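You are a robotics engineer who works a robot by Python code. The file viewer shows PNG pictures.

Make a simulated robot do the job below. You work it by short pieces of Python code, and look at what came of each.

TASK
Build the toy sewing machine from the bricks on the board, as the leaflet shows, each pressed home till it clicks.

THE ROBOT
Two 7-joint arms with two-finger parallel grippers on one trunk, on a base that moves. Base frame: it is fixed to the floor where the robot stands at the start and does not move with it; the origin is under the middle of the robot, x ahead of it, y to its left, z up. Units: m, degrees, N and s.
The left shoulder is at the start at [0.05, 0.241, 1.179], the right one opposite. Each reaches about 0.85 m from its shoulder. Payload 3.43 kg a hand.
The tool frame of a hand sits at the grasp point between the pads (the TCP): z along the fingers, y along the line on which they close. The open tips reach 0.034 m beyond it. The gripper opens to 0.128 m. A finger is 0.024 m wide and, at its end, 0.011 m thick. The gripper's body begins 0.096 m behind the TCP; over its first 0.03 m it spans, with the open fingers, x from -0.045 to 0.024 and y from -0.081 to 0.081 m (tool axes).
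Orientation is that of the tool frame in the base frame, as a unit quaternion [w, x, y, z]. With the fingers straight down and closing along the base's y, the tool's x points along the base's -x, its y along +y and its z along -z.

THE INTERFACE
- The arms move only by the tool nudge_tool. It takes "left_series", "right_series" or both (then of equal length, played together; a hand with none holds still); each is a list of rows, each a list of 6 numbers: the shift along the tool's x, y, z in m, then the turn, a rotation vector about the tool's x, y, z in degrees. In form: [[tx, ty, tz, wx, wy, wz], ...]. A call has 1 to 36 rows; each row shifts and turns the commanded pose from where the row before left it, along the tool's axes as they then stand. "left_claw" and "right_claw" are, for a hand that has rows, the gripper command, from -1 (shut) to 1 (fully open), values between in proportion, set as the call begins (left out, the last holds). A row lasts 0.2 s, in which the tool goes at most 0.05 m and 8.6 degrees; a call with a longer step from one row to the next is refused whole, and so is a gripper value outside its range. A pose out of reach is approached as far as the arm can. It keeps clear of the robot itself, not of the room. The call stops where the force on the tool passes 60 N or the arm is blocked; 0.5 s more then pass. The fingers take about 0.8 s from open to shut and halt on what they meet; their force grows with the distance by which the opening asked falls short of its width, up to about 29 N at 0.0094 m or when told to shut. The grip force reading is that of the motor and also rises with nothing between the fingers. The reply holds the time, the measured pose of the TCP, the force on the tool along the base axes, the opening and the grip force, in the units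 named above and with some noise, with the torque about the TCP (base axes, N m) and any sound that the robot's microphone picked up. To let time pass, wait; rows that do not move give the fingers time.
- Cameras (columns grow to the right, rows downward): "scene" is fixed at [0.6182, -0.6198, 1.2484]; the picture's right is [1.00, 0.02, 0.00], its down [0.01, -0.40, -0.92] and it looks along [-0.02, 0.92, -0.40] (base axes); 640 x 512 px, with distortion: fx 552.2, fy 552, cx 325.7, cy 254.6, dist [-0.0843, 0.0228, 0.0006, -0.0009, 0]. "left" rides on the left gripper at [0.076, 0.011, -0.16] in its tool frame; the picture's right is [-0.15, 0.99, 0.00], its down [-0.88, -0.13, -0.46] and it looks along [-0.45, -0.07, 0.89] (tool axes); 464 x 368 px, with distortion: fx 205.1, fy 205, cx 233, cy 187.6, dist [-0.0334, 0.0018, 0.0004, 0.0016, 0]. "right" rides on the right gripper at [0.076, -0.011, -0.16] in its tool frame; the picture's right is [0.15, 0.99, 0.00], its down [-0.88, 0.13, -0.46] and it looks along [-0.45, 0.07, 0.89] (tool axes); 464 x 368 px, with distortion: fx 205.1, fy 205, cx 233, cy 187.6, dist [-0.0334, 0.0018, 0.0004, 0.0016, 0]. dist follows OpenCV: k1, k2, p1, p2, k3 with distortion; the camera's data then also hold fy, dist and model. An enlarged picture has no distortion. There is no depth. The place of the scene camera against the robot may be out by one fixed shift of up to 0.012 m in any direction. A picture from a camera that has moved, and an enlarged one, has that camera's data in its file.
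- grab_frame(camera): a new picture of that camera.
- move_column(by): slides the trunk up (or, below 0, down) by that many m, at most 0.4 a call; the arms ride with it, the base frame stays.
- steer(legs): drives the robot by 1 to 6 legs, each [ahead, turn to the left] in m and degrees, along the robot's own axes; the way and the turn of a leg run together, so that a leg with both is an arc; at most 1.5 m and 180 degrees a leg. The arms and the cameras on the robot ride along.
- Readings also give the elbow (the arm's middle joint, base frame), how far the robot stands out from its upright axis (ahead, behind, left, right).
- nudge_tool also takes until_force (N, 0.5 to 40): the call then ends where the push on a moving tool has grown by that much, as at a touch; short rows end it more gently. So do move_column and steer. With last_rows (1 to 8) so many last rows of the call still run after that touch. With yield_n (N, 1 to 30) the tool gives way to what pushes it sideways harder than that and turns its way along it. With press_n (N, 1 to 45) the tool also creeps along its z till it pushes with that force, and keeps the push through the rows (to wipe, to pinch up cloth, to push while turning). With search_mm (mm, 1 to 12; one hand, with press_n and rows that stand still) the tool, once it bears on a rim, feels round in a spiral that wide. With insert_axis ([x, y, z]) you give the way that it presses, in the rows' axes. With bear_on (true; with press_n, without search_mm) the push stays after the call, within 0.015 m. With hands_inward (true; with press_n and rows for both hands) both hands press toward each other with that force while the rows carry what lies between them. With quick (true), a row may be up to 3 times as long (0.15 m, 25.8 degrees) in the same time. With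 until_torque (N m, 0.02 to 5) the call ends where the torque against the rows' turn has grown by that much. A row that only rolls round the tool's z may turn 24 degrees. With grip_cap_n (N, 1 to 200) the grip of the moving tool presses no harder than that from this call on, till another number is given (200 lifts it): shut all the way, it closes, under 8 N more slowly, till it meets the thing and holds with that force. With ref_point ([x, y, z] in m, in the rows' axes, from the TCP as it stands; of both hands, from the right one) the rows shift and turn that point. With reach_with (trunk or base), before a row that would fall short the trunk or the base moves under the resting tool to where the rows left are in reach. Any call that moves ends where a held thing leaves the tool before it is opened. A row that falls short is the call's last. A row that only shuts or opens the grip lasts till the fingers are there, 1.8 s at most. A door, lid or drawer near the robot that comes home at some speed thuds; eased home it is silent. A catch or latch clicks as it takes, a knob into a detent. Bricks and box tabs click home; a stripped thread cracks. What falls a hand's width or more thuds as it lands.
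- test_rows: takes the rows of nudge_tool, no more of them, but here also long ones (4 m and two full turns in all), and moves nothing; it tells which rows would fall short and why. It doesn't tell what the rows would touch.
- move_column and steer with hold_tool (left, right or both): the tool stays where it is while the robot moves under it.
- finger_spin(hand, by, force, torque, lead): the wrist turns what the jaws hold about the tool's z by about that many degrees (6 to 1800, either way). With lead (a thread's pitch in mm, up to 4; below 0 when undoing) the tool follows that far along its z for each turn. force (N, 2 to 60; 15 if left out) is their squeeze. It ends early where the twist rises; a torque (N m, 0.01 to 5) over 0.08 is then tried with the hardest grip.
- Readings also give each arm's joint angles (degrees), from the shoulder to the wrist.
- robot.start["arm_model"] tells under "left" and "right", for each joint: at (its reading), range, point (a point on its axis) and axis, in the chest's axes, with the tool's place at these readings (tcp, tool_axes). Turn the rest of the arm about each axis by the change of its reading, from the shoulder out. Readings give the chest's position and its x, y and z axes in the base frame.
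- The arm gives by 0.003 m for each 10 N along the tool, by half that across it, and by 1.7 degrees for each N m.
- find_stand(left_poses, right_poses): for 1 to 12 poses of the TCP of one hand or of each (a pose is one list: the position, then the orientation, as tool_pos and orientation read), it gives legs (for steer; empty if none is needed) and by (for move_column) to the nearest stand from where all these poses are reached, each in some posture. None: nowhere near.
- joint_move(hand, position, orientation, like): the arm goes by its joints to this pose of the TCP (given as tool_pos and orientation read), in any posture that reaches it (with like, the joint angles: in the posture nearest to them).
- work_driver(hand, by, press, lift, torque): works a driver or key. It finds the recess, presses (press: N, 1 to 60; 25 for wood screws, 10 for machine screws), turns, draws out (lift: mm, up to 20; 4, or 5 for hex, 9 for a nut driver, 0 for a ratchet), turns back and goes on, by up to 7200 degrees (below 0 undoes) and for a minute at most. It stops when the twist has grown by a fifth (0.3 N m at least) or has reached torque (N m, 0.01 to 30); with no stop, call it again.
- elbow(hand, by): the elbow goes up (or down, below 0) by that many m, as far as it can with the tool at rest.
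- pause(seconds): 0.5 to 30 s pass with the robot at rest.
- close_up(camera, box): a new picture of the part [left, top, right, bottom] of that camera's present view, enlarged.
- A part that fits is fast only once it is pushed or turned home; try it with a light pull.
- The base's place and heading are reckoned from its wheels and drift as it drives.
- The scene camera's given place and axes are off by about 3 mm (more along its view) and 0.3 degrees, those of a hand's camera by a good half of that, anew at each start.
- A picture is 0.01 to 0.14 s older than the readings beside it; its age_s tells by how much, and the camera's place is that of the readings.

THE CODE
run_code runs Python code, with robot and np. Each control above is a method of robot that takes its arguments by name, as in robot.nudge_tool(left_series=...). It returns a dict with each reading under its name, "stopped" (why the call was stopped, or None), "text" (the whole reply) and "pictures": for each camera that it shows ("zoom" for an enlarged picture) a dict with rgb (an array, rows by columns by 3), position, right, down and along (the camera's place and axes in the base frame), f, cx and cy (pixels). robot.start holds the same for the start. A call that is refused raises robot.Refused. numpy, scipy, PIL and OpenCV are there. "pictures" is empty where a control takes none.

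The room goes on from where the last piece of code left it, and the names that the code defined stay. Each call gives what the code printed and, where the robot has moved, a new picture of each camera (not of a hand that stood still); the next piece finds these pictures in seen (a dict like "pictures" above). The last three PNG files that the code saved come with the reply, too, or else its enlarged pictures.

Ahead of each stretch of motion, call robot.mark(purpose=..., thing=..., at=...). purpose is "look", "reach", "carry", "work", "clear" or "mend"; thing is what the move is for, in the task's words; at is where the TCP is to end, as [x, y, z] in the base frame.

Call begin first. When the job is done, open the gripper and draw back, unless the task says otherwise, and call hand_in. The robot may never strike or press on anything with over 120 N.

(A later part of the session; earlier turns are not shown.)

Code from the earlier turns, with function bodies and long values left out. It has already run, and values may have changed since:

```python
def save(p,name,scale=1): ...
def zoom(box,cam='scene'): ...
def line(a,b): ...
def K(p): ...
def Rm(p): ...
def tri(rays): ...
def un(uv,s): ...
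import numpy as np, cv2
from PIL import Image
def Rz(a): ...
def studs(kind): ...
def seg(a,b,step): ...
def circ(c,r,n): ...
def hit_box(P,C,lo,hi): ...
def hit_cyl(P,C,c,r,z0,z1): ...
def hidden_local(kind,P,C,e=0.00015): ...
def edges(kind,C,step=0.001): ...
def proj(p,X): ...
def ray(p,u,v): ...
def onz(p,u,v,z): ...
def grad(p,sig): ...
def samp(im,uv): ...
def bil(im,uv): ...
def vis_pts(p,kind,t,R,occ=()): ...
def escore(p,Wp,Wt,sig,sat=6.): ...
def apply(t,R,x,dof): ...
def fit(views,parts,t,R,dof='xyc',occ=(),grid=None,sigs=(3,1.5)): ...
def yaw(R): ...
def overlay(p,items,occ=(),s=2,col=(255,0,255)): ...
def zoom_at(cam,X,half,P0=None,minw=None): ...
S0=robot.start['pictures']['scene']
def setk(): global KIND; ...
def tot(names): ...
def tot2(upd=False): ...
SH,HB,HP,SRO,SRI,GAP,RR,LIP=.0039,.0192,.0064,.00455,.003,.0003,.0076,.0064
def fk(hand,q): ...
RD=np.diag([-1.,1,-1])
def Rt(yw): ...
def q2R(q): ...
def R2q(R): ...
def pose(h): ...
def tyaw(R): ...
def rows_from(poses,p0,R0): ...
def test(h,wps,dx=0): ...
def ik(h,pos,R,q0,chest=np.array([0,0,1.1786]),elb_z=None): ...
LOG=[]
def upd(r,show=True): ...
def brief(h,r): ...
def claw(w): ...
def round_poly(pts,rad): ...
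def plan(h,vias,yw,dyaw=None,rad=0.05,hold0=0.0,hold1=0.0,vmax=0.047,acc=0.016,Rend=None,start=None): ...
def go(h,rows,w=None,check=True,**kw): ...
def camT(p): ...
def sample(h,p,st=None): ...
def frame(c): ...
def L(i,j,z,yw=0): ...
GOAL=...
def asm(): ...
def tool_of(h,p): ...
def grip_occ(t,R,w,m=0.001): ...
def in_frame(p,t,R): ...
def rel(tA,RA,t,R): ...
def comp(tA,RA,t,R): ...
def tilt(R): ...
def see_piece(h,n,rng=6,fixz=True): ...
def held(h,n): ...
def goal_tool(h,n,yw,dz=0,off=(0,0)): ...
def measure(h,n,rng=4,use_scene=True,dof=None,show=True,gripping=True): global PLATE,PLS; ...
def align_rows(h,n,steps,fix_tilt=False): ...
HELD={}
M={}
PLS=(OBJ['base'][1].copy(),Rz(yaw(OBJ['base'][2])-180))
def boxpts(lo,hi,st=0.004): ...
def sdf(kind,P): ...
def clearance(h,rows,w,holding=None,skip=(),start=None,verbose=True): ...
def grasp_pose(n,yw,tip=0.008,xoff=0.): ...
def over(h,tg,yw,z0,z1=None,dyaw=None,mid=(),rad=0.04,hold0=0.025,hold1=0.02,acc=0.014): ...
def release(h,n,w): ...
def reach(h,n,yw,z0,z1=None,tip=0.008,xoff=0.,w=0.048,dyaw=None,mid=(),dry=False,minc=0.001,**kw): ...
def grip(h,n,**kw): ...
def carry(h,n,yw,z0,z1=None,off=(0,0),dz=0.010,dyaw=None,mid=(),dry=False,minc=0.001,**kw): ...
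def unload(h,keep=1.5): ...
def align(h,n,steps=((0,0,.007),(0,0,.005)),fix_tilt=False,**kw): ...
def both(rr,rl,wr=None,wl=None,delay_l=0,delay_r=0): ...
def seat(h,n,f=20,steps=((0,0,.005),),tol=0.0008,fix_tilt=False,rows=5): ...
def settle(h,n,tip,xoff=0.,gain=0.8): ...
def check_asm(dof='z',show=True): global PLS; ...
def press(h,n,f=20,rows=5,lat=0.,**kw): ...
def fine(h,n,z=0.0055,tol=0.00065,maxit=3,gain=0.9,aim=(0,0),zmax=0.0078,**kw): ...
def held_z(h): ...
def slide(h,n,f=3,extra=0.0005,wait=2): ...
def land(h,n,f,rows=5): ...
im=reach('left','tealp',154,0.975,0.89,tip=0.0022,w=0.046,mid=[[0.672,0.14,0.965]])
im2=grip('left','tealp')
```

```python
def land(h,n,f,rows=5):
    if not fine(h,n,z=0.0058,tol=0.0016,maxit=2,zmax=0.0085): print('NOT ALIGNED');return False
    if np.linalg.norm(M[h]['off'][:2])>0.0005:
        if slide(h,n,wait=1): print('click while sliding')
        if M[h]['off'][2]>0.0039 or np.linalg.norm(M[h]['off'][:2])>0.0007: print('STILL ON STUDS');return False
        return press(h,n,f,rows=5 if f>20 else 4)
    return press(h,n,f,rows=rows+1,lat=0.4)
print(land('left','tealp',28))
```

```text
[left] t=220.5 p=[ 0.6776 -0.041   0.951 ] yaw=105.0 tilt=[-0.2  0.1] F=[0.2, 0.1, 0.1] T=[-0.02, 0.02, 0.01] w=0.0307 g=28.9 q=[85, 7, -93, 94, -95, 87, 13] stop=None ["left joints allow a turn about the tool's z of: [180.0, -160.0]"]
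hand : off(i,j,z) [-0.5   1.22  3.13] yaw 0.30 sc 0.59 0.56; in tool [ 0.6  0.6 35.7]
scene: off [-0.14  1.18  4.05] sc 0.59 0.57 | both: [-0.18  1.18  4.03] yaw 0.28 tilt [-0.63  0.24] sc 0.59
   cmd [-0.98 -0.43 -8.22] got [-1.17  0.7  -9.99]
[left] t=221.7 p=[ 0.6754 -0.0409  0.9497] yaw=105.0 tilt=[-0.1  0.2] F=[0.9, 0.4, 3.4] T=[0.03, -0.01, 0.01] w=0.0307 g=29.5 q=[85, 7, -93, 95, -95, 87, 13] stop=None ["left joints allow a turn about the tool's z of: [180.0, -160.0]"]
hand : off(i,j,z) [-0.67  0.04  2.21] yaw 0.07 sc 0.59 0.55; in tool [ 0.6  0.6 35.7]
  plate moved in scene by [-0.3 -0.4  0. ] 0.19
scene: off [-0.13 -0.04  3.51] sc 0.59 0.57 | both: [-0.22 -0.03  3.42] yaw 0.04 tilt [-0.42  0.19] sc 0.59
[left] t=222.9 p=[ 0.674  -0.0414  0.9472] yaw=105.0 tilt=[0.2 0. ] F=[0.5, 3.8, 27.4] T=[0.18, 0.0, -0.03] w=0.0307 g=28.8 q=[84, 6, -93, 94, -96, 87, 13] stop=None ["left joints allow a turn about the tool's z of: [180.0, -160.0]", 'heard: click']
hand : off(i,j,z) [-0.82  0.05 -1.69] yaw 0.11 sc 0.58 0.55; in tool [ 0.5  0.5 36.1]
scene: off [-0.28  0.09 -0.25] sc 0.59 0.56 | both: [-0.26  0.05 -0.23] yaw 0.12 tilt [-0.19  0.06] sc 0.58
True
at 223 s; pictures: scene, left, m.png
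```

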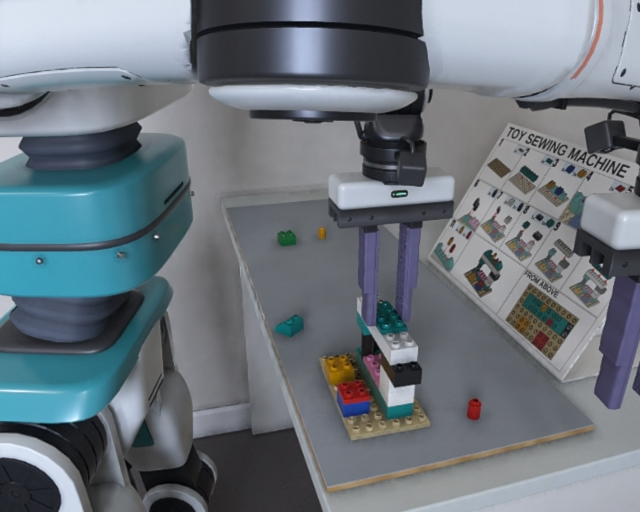

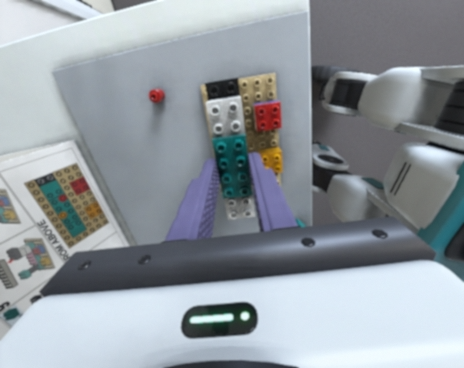

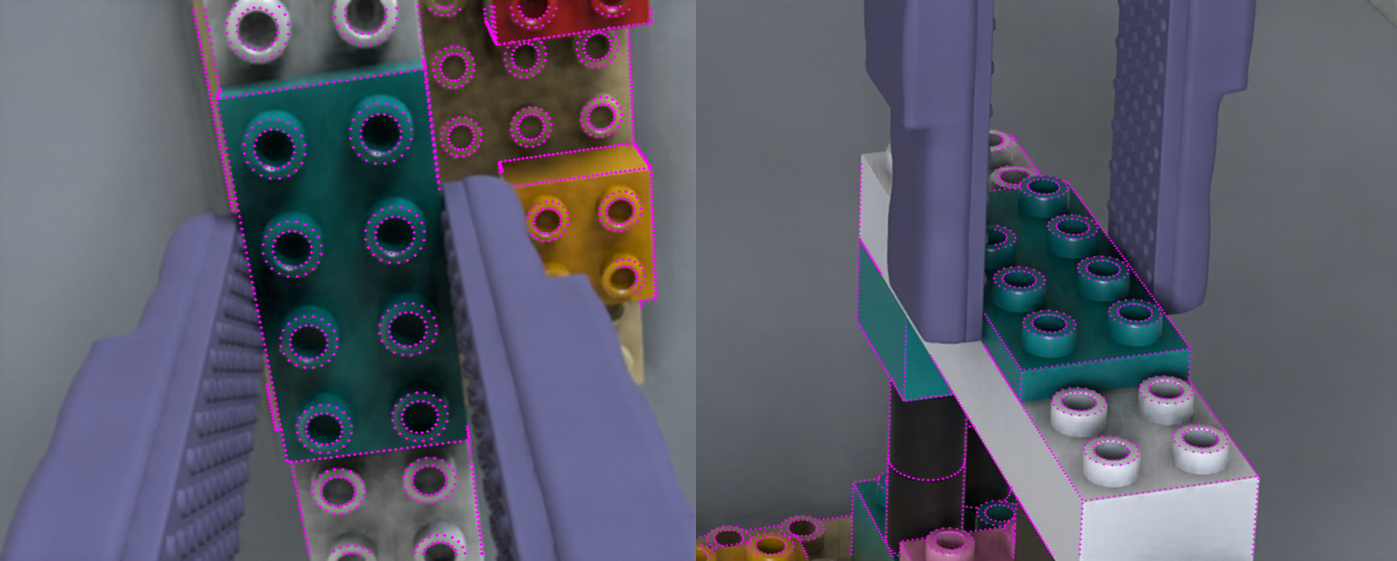

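```python
GOAL['slopeA']=L(1.5,3.5,5*HB,180);GOAL['slopeB']=L(7.5,3.5,5*HB,0)
BIAS=np.array([-0.0002,0.0,-0.0001])
unload('left');release('left','tealp',0.048)
im=see_piece('left','slopeA') if False else None
im=reach('left','slopeA',146,0.985,0.92,tip=0.005,w=0.048,mid=[[0.59,0.05,0.975]])
im2=grip('left','slopeA')
Image.fromarray(np.hstack([im,im2])).save('a.png')
carry('left','slopeA',104,0.93,0.99,off=(-0.004,0),dz=0.013,mid=[[0.59,0.065,0.985]],dry=True)
```

```text
[left] t=223.5 p=[ 0.6751 -0.0427  0.9464] yaw=104.9 tilt=[ 0.1 -0.1] F=[-0.4, 0.5, 3.4] T=[0.05, -0.15, 0.04] w=0.0307 g=29.0 q=[84, 7, -93, 95, -96, 87, 14] stop=None ["left joints allow a turn about the tool's z of: [180.0, -160.0]"]
[left] t=224.4 p=[ 0.6747 -0.0424  0.9443] yaw=104.9 tilt=[ 0.1 -0.1] F=[-0.5, 0.5, -0.1] T=[-0.02, 0.02, -0.02] w=0.0476 g=0.1 q=[84, 7, -93, 95, -96, 87, 14] stop=None ["left joints allow a turn about the tool's z of: [180.0, -160.0]"]
reach slopeA [0.5451 0.1028 0.8477] 145.6 10 rows
  clear: [('fing-tealp', np.float64(7.4), '1/10'), ('fing-white28', np.float64(7.4), '1/10'), ('fing-slopeA', np.float64(8.2), '9/10')]
[left] t=226.8 p=[0.5443 0.1036 0.8499] yaw=145.4 tilt=[0.1 0.1] F=[-0.2, -0.1, 0.6] T=[0.01, -0.02, -0.01] w=0.0476 g=0.1 q=[70, 34, -105, 131, -120, 82, 68] stop=None ["left joints allow a turn about the tool's z of: [260.0, -130.0]"]
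see slopeA: moved [ 0.8 -1.9  0. ] dyaw -0.2 zfree 0.8098 sc 0.58
[left] t=227.9 p=[0.5443 0.1036 0.8499] yaw=145.4 tilt=[0.1 0.1] F=[0.0, 0.7, -0.3] T=[0.05, 0.0, 0.0] w=0.0307 g=28.5 q=[70, 34, -105, 132, -120, 82, 68] stop=None ["left joints allow a turn about the tool's z of: [260.0, -130.0]"]
held slopeA: in tool [ 4.   0.7 39.9] yaw 1.1 sc 0.56
carry slopeA [0.6604 0.0116 0.9659] 103.8 10 rows
  clear: [('held-tealp', np.float64(7.8), '10/10'), ('held-white28', np.float64(8.5), '10/10')]
every row is in reach
at 228 s; pictures: scene, left, a.png
```

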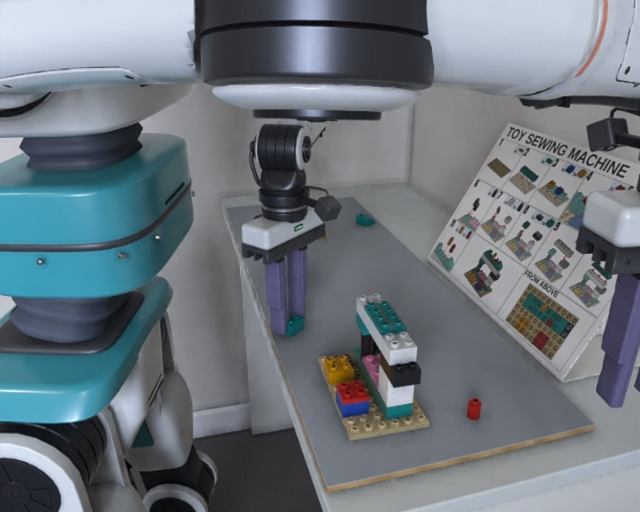

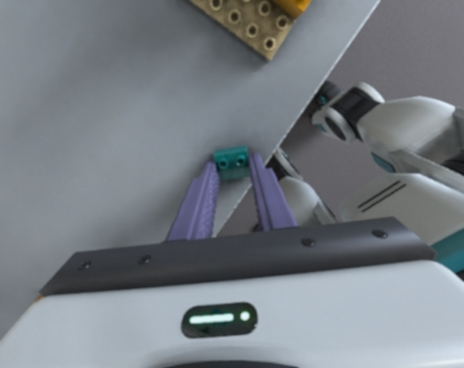

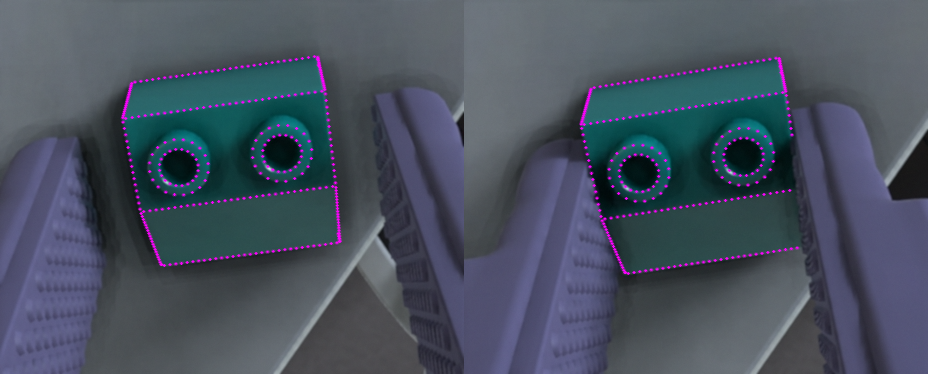

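```python
carry('left','slopeA',104,0.93,0.99,off=(-0.003,0),dz=0.013,mid=[[0.59,0.065,0.985]])
```

```text
carry slopeA [0.6606 0.0106 0.9659] 103.8 10 rows
  clear: [('held-tealp', np.float64(6.8), '10/10'), ('held-white28', np.float64(8.5), '10/10')]
[left] t=230.2 p=[0.6632 0.0095 0.9638] yaw=103.6 tilt=[-0.2  0.1] F=[0.1, -0.1, 0.0] T=[0.02, 0.01, 0.03] w=0.0307 g=28.8 q=[86, 16, -92, 106, -94, 88, 13] stop=None ["left joints allow a turn about the tool's z of: [180.0, -160.0]"]
hand : off(i,j,z) [-3.11  2.27 11.61] yaw -0.31 sc 0.58 0.56; in tool [ 3.7  0.6 41. ]
  plate moved in scene by [-1.  -0.4  0. ] -0.04
scene: off [-2.94  2.09 12.11] sc 0.60 0.58 | both: [-2.97  2.18 12.08] yaw -0.35 tilt [-0.08  0.32] sc 0.59
at 230 s; pictures: scene, left, m.png
```

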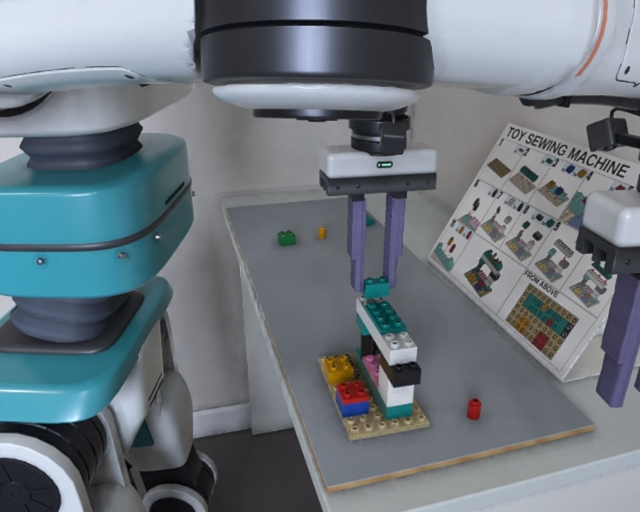

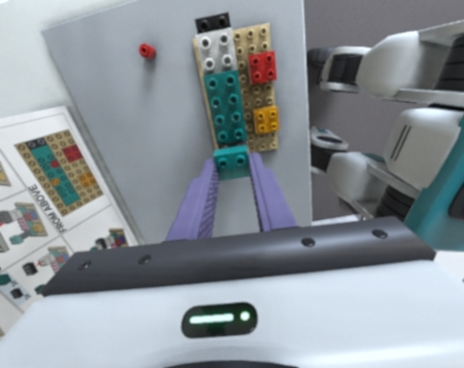

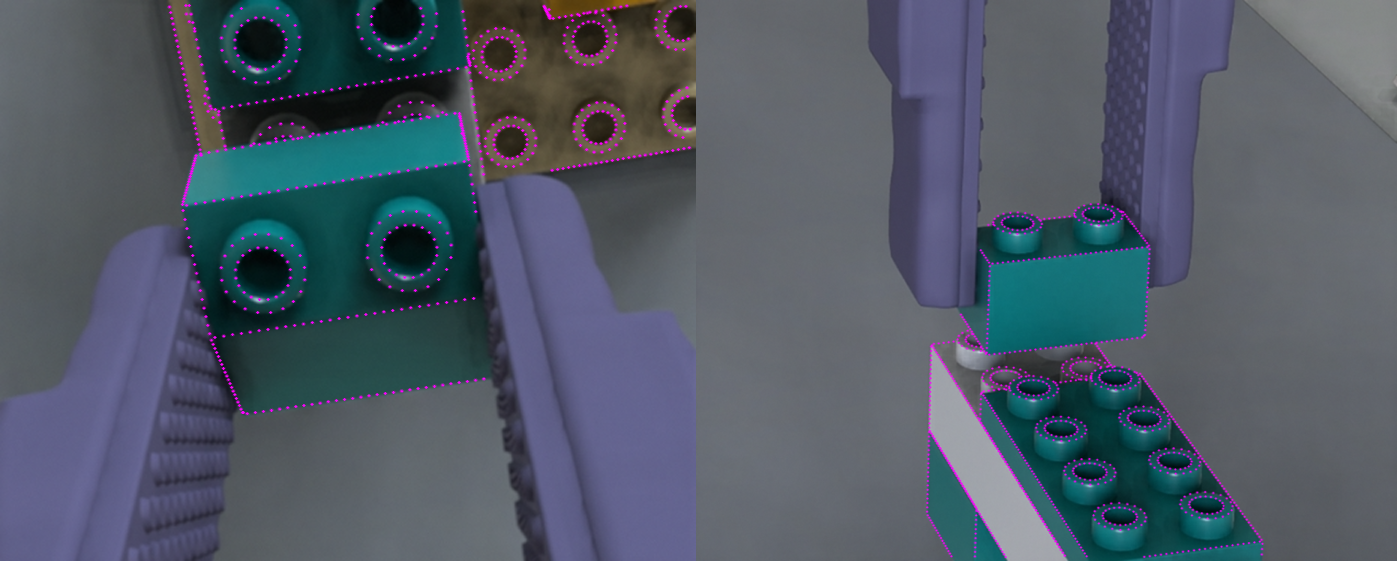

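```python
def land2(h,n,f,aim):
    fine(h,n,z=0.0055,tol=0.0013,maxit=2,zmax=0.0075,aim=aim,gain=0.9)
    o=M[h]['off']
    if np.linalg.norm(o[:2])>0.0025 or o[2]>0.0075: print('NOT ALIGNED');return False
    if np.linalg.norm(o[:2])>0.0005:
        slide(h,n,wait=1)
        if M[h]['off'][2]>0.0039 or np.linalg.norm(M[h]['off'][:2])>0.0007: print('STILL ON STUDS');return False
        return press(h,n,f,rows=4)
    return press(h,n,f,rows=6,lat=0.4)
print(land2('left','slopeA',20,(-0.0009,0)))
```

```text
[left] t=231.1 p=[0.6604 0.0086 0.9588] yaw=104.2 tilt=[-0.2  0.1] F=[0.0, 0.3, -0.8] T=[-0.02, 0.02, 0.03] w=0.0307 g=28.7 q=[86, 16, -93, 106, -95, 88, 14] stop=None ["left joints allow a turn about the tool's z of: [180.0, -160.0]"]
hand : off(i,j,z) [-2.15 -0.17  5.18] yaw 0.14 sc 0.57 0.57; in tool [ 3.7  0.6 40.8]
scene: off [-1.98 -0.3   5.84] sc 0.58 0.58 | both: [-1.94 -0.24  5.82] yaw 0.11 tilt [0.17 0.33] sc 0.57
   cmd [ 1.68 -1.96 -6.68] got [ 1.03 -2.42 -6.26]
[left] t=232.4 p=[0.6614 0.0068 0.9562] yaw=104.2 tilt=[-0.2  0.1] F=[0.1, 1.0, 2.9] T=[0.05, 0.03, 0.01] w=0.0307 g=28.6 q=[86, 16, -93, 105, -95, 87, 14] stop=None ["left joints allow a turn about the tool's z of: [180.0, -160.0]"]
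hand : off(i,j,z) [-0.94  0.31  1.25] yaw -0.42 sc 0.53 0.56; in tool [ 3.2  0.3 42.1]
scene: off [-0.25  0.09  3.17] sc 0.58 0.58 | both: [-0.09 -0.01  3.2 ] yaw 0.11 tilt [-0.25  0.26] sc 0.57
[left] t=233.4 p=[0.6611 0.0062 0.9521] yaw=104.2 tilt=[-0.1 -0.1] F=[-1.4, 3.6, 20.8] T=[0.07, 0.05, -0.01] w=0.0307 g=28.4 q=[85, 16, -93, 105, -96, 87, 14] stop=None ["left joints allow a turn about the tool's z of: [180.0, -160.0]", 'heard: click']
hand : off(i,j,z) [-0.33 -0.   -0.62] yaw -0.07 sc 0.50 0.56; in tool [ 3.8  0.6 40.7]
scene: off [-0.16 -0.1  -0.08] sc 0.58 0.58 | both: [-0.17 -0.08 -0.08] yaw -0.06 tilt [-0.05  0.11] sc 0.57
True
at 233 s; pictures: scene, left, m.png
```

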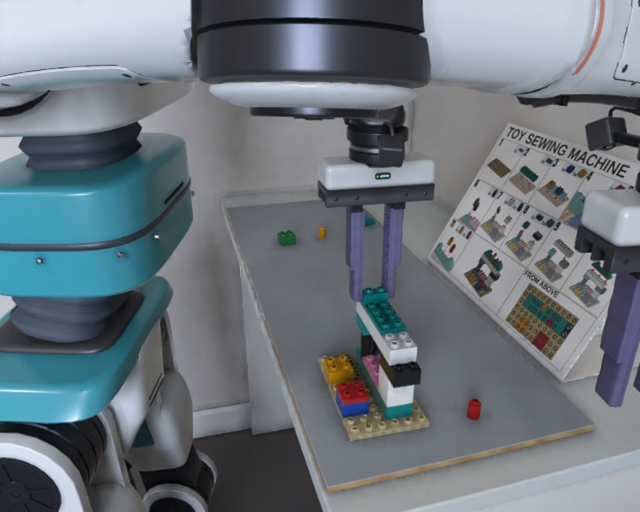

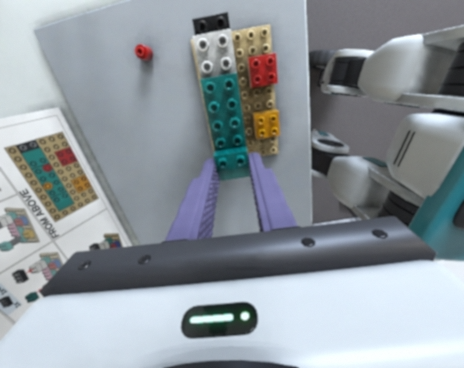

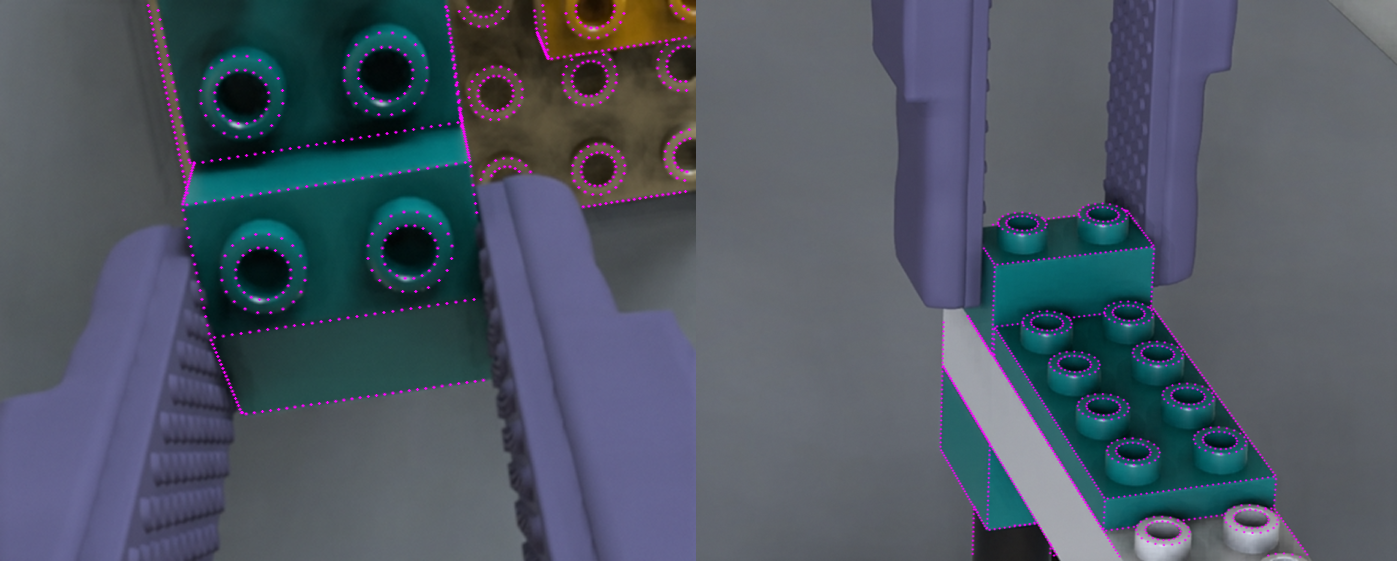

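```python
unload('left');release('left','slopeA',0.048)
im=reach('left','slopeB',222,0.985,0.895,tip=0.005,xoff=0.001,w=0.048)
im2=grip('left','slopeB')
Image.fromarray(np.hstack([im,im2])).save('a.png')
carry('left','slopeB',104,0.90,1.0,off=(0.004,0),dz=0.013,mid=[[0.68,0.14,1.005]],dry=True)
```

```text
[left] t=234.1 p=[0.6615 0.0061 0.9523] yaw=104.2 tilt=[-0.2 -0. ] F=[-0.3, -0.4, -0.1] T=[0.01, -0.04, 0.02] w=0.0307 g=28.3 q=[85, 16, -93, 105, -96, 87, 14] stop=None ["left joints allow a turn about the tool's z of: [180.0, -160.0]"]
[left] t=234.6 p=[0.6615 0.0062 0.9523] yaw=104.2 tilt=[-0.1  0.2] F=[-1.1, 0.6, 0.0] T=[0.0, -0.01, -0.01] w=0.0471 g=0.0 q=[85, 16, -93, 105, -96, 87, 14] stop=None ["left joints allow a turn about the tool's z of: [180.0, -160.0]"]
reach slopeB [0.6835 0.5703 0.8477] 223.1 20 rows
  clear: [('fing-slopeA', np.float64(6.7), '2/20'), ('fing-slopeB', np.float64(8.0), '19/20'), ('fing-white28', np.float64(11.5), '1/20'), ('fing-tealp', np.float64(11.8), '1/20')]
[left] t=239.1 p=[0.6835 0.5698 0.8468] yaw=-136.8 tilt=[-0.1 -0.3] F=[0.3, -0.5, 0.6] T=[0.02, 0.0, 0.04] w=0.0471 g=0.1 q=[74, 79, -99, 77, -87, 66, 41] stop=None ["left joints allow a turn about the tool's z of: [210.0, -130.0]"]
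see slopeB: moved [-0.2 -1.5  0. ] dyaw -0.2 zfree 0.8092 sc 0.51
[left] t=240.2 p=[0.6834 0.57   0.8469] yaw=-136.8 tilt=[-0.  -0.3] F=[-0.1, 0.3, -0.1] T=[-0.01, 0.02, 0.06] w=0.0308 g=28.7 q=[74, 79, -99, 78, -87, 66, 41] stop=None ["left joints allow a turn about the tool's z of: [210.0, -130.0]"]
held slopeB: in tool [-1.4  0.5 37.6] yaw 179.5 sc 0.51
carry slopeB [ 0.6883 -0.0957  0.962 ] 105.5 20 rows
  clear: [('held-tealp', np.float64(7.8), '20/20'), ('held-white28', np.float64(8.4), '20/20')]
every row is in reach
at 240 s; pictures: scene, left, a.png
```

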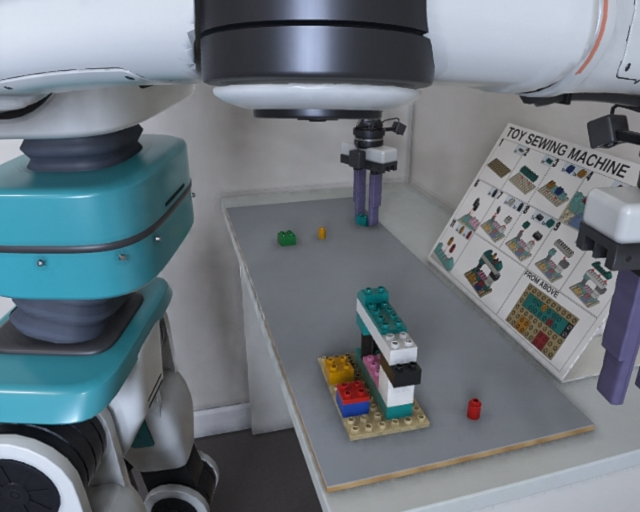

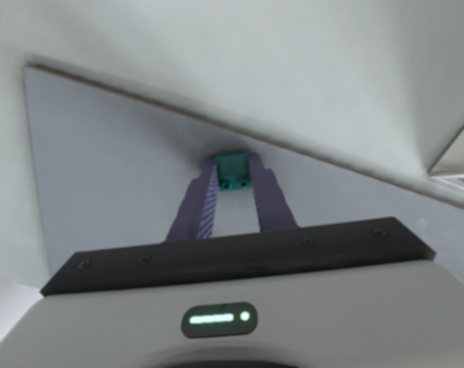

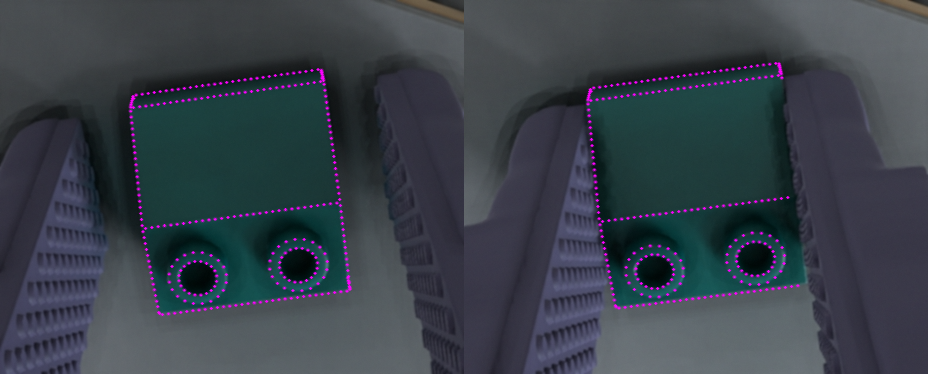

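```python
carry('left','slopeB',104,0.90,0.995,off=(0.003,0),dz=0.013,mid=[[0.68,0.14,1.0]])
print(land2('left','slopeB',20,(0.0009,0)))
```

```text
carry slopeB [ 0.688  -0.0947  0.962 ] 105.5 20 rows
  clear: [('held-tealp', np.float64(6.8), '20/20'), ('held-white28', np.float64(8.4), '20/20')]
[left] t=244.6 p=[ 0.689  -0.0945  0.9594] yaw=105.7 tilt=[-0.1 -0.2] F=[-0.8, 0.4, -0.3] T=[0.0, -0.01, 0.01] w=0.0308 g=29.2 q=[86, -3, -92, 82, -94, 88, 11] stop=None ["left joints allow a turn about the tool's z of: [180.0, -160.0]"]
hand : off(i,j,z) [ 3.28 -0.74  8.79] yaw 0.51 sc 0.57 0.56; in tool [-1.8  0.5 38.5]
  plate moved in scene by [0.3 0.3 0. ] -0.07
scene: off [ 4.2  -0.77 10.8 ] sc 0.51 0.58 | both: [ 4.46 -0.88 10.9 ] yaw 0.75 tilt [-0.56 -1.12] sc 0.53
[left] t=245.3 p=[ 0.6874 -0.092   0.9535] yaw=105.0 tilt=[-0.2 -0.1] F=[0.3, 0.2, 0.3] T=[0.0, -0.02, 0.01] w=0.0308 g=28.7 q=[85, -3, -93, 83, -94, 87, 11] stop=None ["left joints allow a turn about the tool's z of: [180.0, -160.0]"]
hand : off(i,j,z) [-0.25 -0.35  3.29] yaw -0.04 sc 0.55 0.57; in tool [-1.6  0.6 38.6]
scene: off [ 0.48 -0.57  5.31] sc 0.54 0.58 | both: [ 0.59 -0.54  5.27] yaw -0.20 tilt [-0.54 -0.96] sc 0.53
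   cmd [-3.38  0.79 -5.5 ] got [-3.87  0.34 -5.62]
[left] t=246.6 p=[ 0.6877 -0.09    0.9528] yaw=105.0 tilt=[-0.2 -0.3] F=[-0.9, -1.1, 2.4] T=[-0.04, 0.01, 0.02] w=0.0308 g=29.3 q=[85, -2, -93, 83, -94, 87, 11] stop=None ["left joints allow a turn about the tool's z of: [180.0, -160.0]"]
hand : off(i,j,z) [-0.87  0.07  1.38] yaw -0.00 sc 0.56 0.57; in tool [-1.6  0.6 38.7]
scene: off [ 0.05 -0.16  3.83] sc 0.53 0.58 | both: [ 0.92 -0.15  4.04] yaw -0.26 tilt [-0.38 -2.71] sc 0.53
STILL ON STUDS
False
at 247 s; pictures: scene, left, m.png
```

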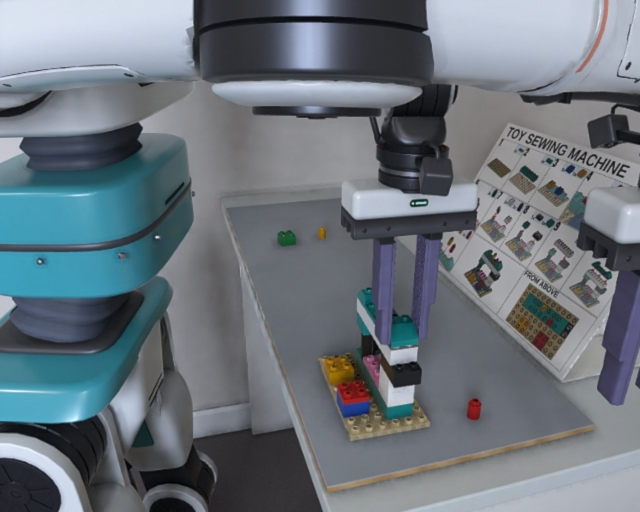

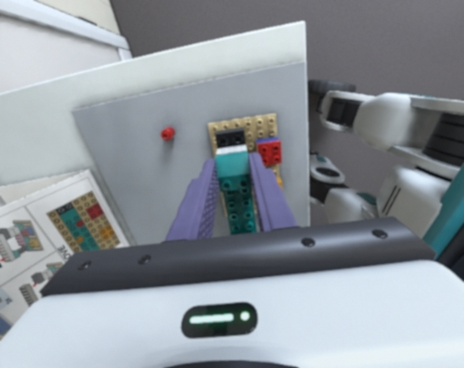

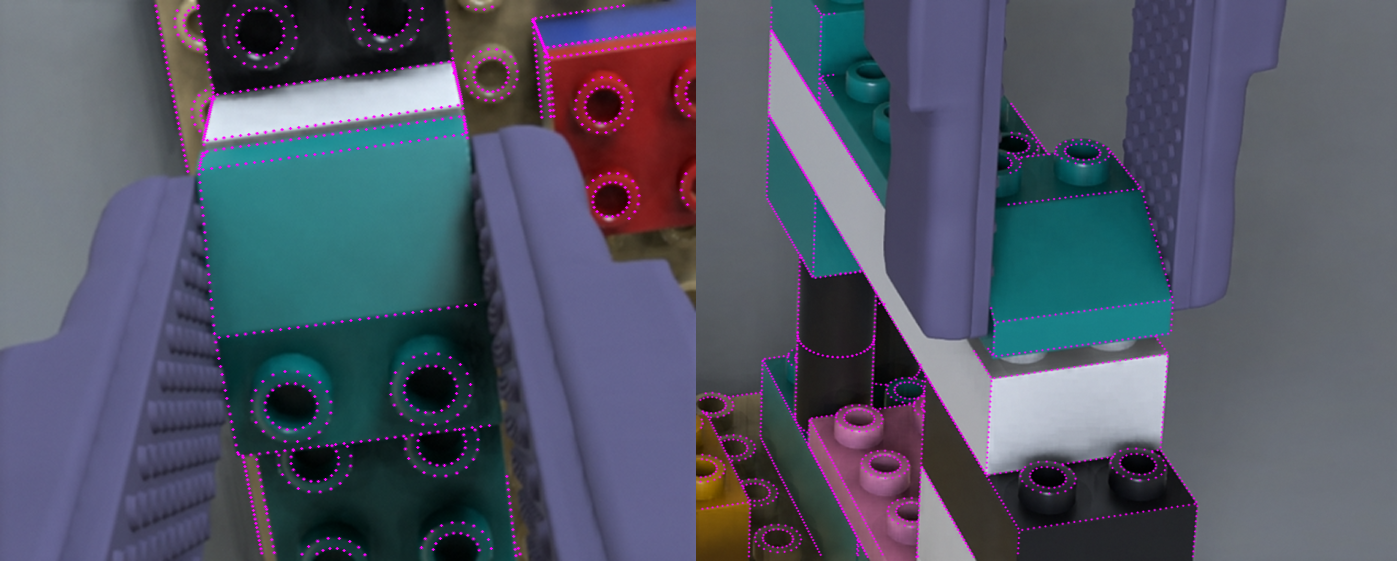

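```python
for LIP in (0.0064,0.007,0.0076,0.0082):
    print('LIP',LIP);measure('left','slopeB',rng=1.5,dof='xyzc',show=False)
Image.fromarray(np.hstack([cv2.resize(zoom_at('scene',PLS[0]+PLS[1]@(GOAL['slopeB'][0]+[0.01,0,0.005]),0.02,S0)['rgb'],None,fx=2,fy=2,interpolation=cv2.INTER_CUBIC)])).save('a.png')
```

```text
LIP 0.0064
hand : off(i,j,z) [-0.75  0.17  0.78] yaw -0.26 sc 0.55 0.57; in tool [-1.5  0.5 39.4]
scene: off [0.34 0.12 3.5 ] sc 0.54 0.58 | both: [0.81 0.02 3.81] yaw -0.21 tilt [-0.36 -2.73] sc 0.53
LIP 0.007
hand : off(i,j,z) [-0.48  0.1   1.3 ] yaw -0.25 sc 0.54 0.57; in tool [-1.2  0.6 38.8]
scene: off [0.43 0.09 3.52] sc 0.53 0.58 | both: [0.73 0.01 3.71] yaw -0.24 tilt [-0.36 -2.74] sc 0.53
LIP 0.0076
hand : off(i,j,z) [ 0.71 -0.05  3.62] yaw -0.16 sc 0.55 0.57; in tool [-0.1  0.7 36.5]
scene: off [ 0.71 -0.06  3.8 ] sc 0.49 0.58 | both: [ 0.84 -0.08  3.88] yaw -0.29 tilt [-0.36 -2.74] sc 0.52
LIP 0.0082
hand : off(i,j,z) [ 1.05 -0.13  4.25] yaw -0.17 sc 0.56 0.57; in tool [ 0.2  0.8 35.9]
scene: off [ 0.87 -0.17  3.91] sc 0.48 0.58 | both: [ 0.92 -0.16  3.95] yaw -0.36 tilt [-0.37 -2.71] sc 0.52
at 247 s; pictures: a.png
```

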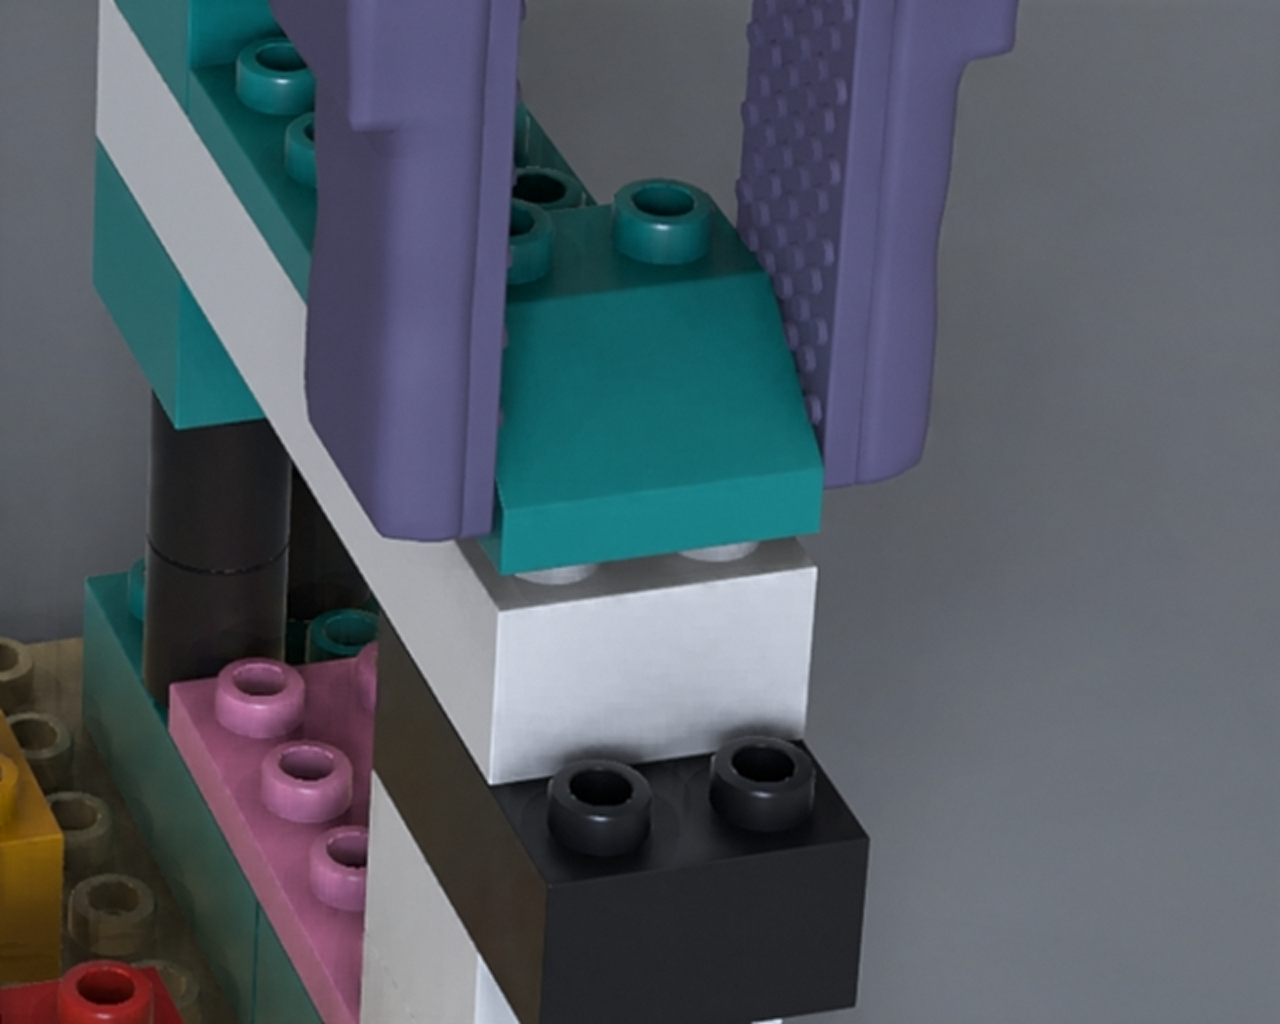

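```python
LIP=0.007
def untilt(h):
    t,R=HELD[h];HELD[h]=(t,RD@Rz(yaw(RD.T@R)))
for dof in('xyzc','xyzabc','xyzabc'):
    untilt('left');measure('left','slopeB',rng=1.5,dof=dof)
```

```text
hand : off(i,j,z) [-0.68  0.06  2.33] yaw -0.15 sc 0.57 0.57; in tool [-1.5  0.6 37.9]
scene: off [-0.13 -0.07  3.62] sc 0.56 0.58 | both: [-0.17 -0.04  3.55] yaw -0.12 tilt [-0.17 -0.01] sc 0.56
hand : off(i,j,z) [-0.6   0.07  2.5 ] yaw -0.15 sc 0.56 0.58; in tool [-1.4  0.6 37.7]
scene: off [-0.23 -0.04  3.58] sc 0.56 0.58 | both: [-0.03 -0.04  3.52] yaw -0.09 tilt [-0.34 -0.56] sc 0.56
hand : off(i,j,z) [-0.61  0.06  2.48] yaw -0.18 sc 0.57 0.58; in tool [-1.4  0.6 37.7]
scene: off [-0.25 -0.04  3.55] sc 0.56 0.58 | both: [-0.05 -0.05  3.51] yaw -0.06 tilt [-0.42 -0.55] sc 0.56
at 247 s; pictures: m.png
```

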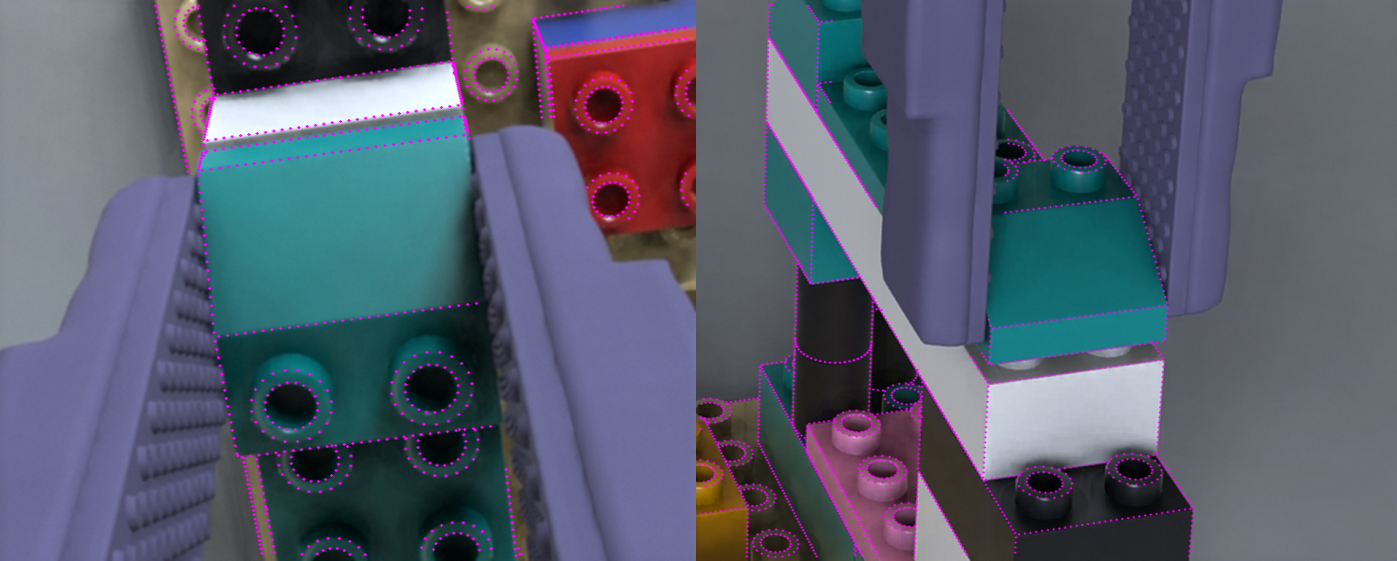

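```python
ok=press('left','slopeB',20,rows=4);print(ok)
if ok:
    unload('left');release('left','slopeB',0.044)
    reach('left','yelr',135,0.99,0.895,tip=0.008,w=0.044,mid=[[0.655,0.13,0.985]],dry=True)
```

```text
[left] t=247.6 p=[ 0.6883 -0.0909  0.9491] yaw=105.0 tilt=[-0.2 -0. ] F=[-1.8, 2.3, 20.9] T=[0.17, 0.11, 0.01] w=0.0308 g=29.2 q=[85, -3, -93, 83, -95, 87, 10] stop=None ["left joints allow a turn about the tool's z of: [180.0, -160.0]", 'heard: click']
hand : off(i,j,z) [-0.53 -0.   -1.32] yaw -0.17 sc 0.59 0.58; in tool [-1.4  0.6 38. ]
scene: off [ 0.02 -0.02 -0.14] sc 0.58 0.58 | both: [-0.1  -0.04 -0.18] yaw -0.10 tilt [-0.22 -0.19] sc 0.58
True
[left] t=248.0 p=[ 0.6888 -0.0905  0.9493] yaw=105.0 tilt=[-0.2 -0.1] F=[0.7, -0.8, 1.5] T=[-0.03, -0.09, 0.01] w=0.0308 g=28.9 q=[85, -2, -93, 83, -95, 87, 11] stop=None ["left joints allow a turn about the tool's z of: [180.0, -160.0]"]
[left] t=248.8 p=[ 0.6879 -0.0889  0.9479] yaw=105.0 tilt=[-0.1 -0.1] F=[-1.4, 0.8, 0.0] T=[-0.03, 0.01, 0.02] w=0.0437 g=0.1 q=[85, -2, -93, 83, -95, 87, 11] stop=None ["left joints allow a turn about the tool's z of: [180.0, -160.0]"]
reach yelr [0.5857 0.4801 0.8507] 135 18 rows
  clear: [('fing-slopeB', np.float64(5.5), '2/18'), ('fing-tealp', np.float64(6.6), '1/18'), ('fing-white28', np.float64(7.2), '1/18')]
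every row is in reach
at 249 s; pictures: scene, left, m.png
```

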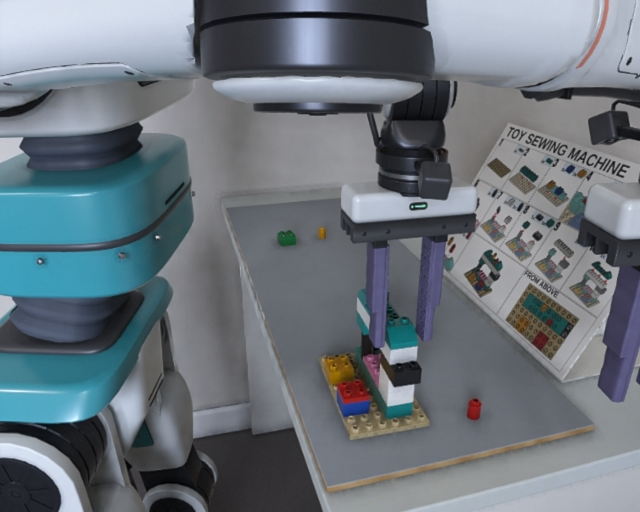

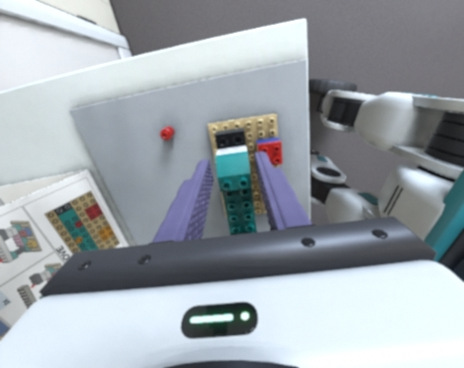

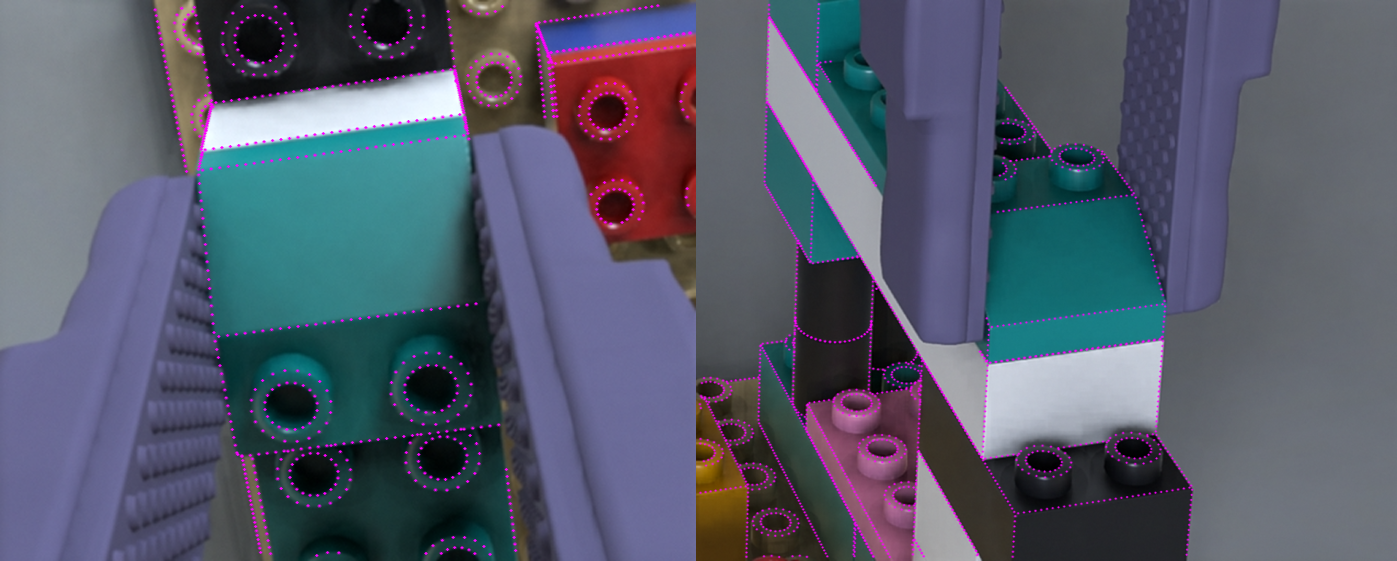

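```python
im=reach('left','yelr',125,0.995,0.895,tip=0.009,w=0.042,mid=[[0.655,0.13,0.99]])
check_asm(show=False)
im2=grip('left','yelr');held_z('left')
Image.fromarray(np.hstack([im,im2])).save('a.png')
carry('left','yelr',104,0.90,1.0,dz=0.013,mid=[[0.655,0.13,1.0]])
```

```text
reach yelr [0.5857 0.4801 0.8517] 125 18 rows
  clear: [('fing-slopeB', np.float64(4.5), '2/18'), ('fing-tealp', np.float64(5.8), '1/18'), ('fing-white28', np.float64(6.5), '1/18')]
[left] t=252.8 p=[0.5877 0.4813 0.8537] yaw=125.1 tilt=[-0.2  0.1] F=[0.8, 0.6, -0.1] T=[0.0, -0.02, 0.04] w=0.0419 g=0.1 q=[68, 94, -97, 112, -100, 63, -35] stop=None ["left joints allow a turn about the tool's z of: [130.0, -200.0]"]
see yelr: moved [ 0.3 -1.7  0. ] dyaw 0.0 zfree 0.8093 sc 0.60
base [-2.3  0.4  0. ] -75.24 0.51
  teal24a [ 0.   -0.08  0.27] 0.46
  teal24b [ 0.    0.16 -0.02] 0.61
  blue [0.   0.04 0.1 ] 0.68
  yellow [ 0.   -0.02  0.02] 0.57
  redp [ 0.   -0.01  0.01] 0.58
  whiteA [0.   0.03 0.35] 0.54
  pink [0.   0.17 0.29] 0.51
  blk2 [0.   0.37 0.26] 0.54
  blk1 [ 0.   -0.13  0.54] 0.39
  blk4 [ 0.   -0.27  0.88] 0.62
  blk3 [0.   0.21 0.18] 0.5
  whiteB [0.   0.03 0.39] 0.51
  teal22 [ 0.   -0.02  0.19] 0.66
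  black23 [0.   0.01 0.15] 0.63
  white28 [0.   0.06 0.05] 0.77
  tealp [ 0.   -0.06  0.1 ] 0.59
  slopeA [ 0.   -0.03  0.11] 0.6
  slopeB [0.   0.07 0.2 ] 0.57
[left] t=253.6 p=[0.5875 0.4815 0.8534] yaw=125.1 tilt=[-0.2  0.1] F=[-0.1, 0.6, 0.2] T=[-0.02, -0.01, -0.01] w=0.0148 g=28.7 q=[68, 94, -97, 112, -100, 63, -35] stop=None ["left joints allow a turn about the tool's z of: [130.0, -200.0]"]
held yelr: in tool [ 2.   0.5 43.8] yaw -125.1 sc 0.54
held [ 1.7  0.5 44.7]
carry yelr [ 0.6811 -0.032   0.976 ] 104 16 rows
  clear: [('held-tealp', np.float64(9.0), '16/16')]
[left] t=257.3 p=[ 0.6791 -0.0343  0.9756] yaw=104.0 tilt=[0.2 0. ] F=[1.0, -0.1, 0.4] T=[-0.03, 0.0, -0.01] w=0.0147 g=28.9 q=[87, 8, -90, 96, -94, 90, 12] stop=None ["left joints allow a turn about the tool's z of: [180.0, -160.0]"]
hand : off(i,j,z) [ 3.35 -2.11 12.29] yaw 0.00 sc 0.54 0.54; in tool [ 1.4  0.4 45.6]
scene: off [ 3.86 -2.31 13.53] sc 0.61 0.59 | both: [ 3.79 -2.27 13.47] yaw 0.00 tilt [ 0.33 -0.17] sc 0.57
at 257 s; pictures: scene, left, a.png, m.png
```

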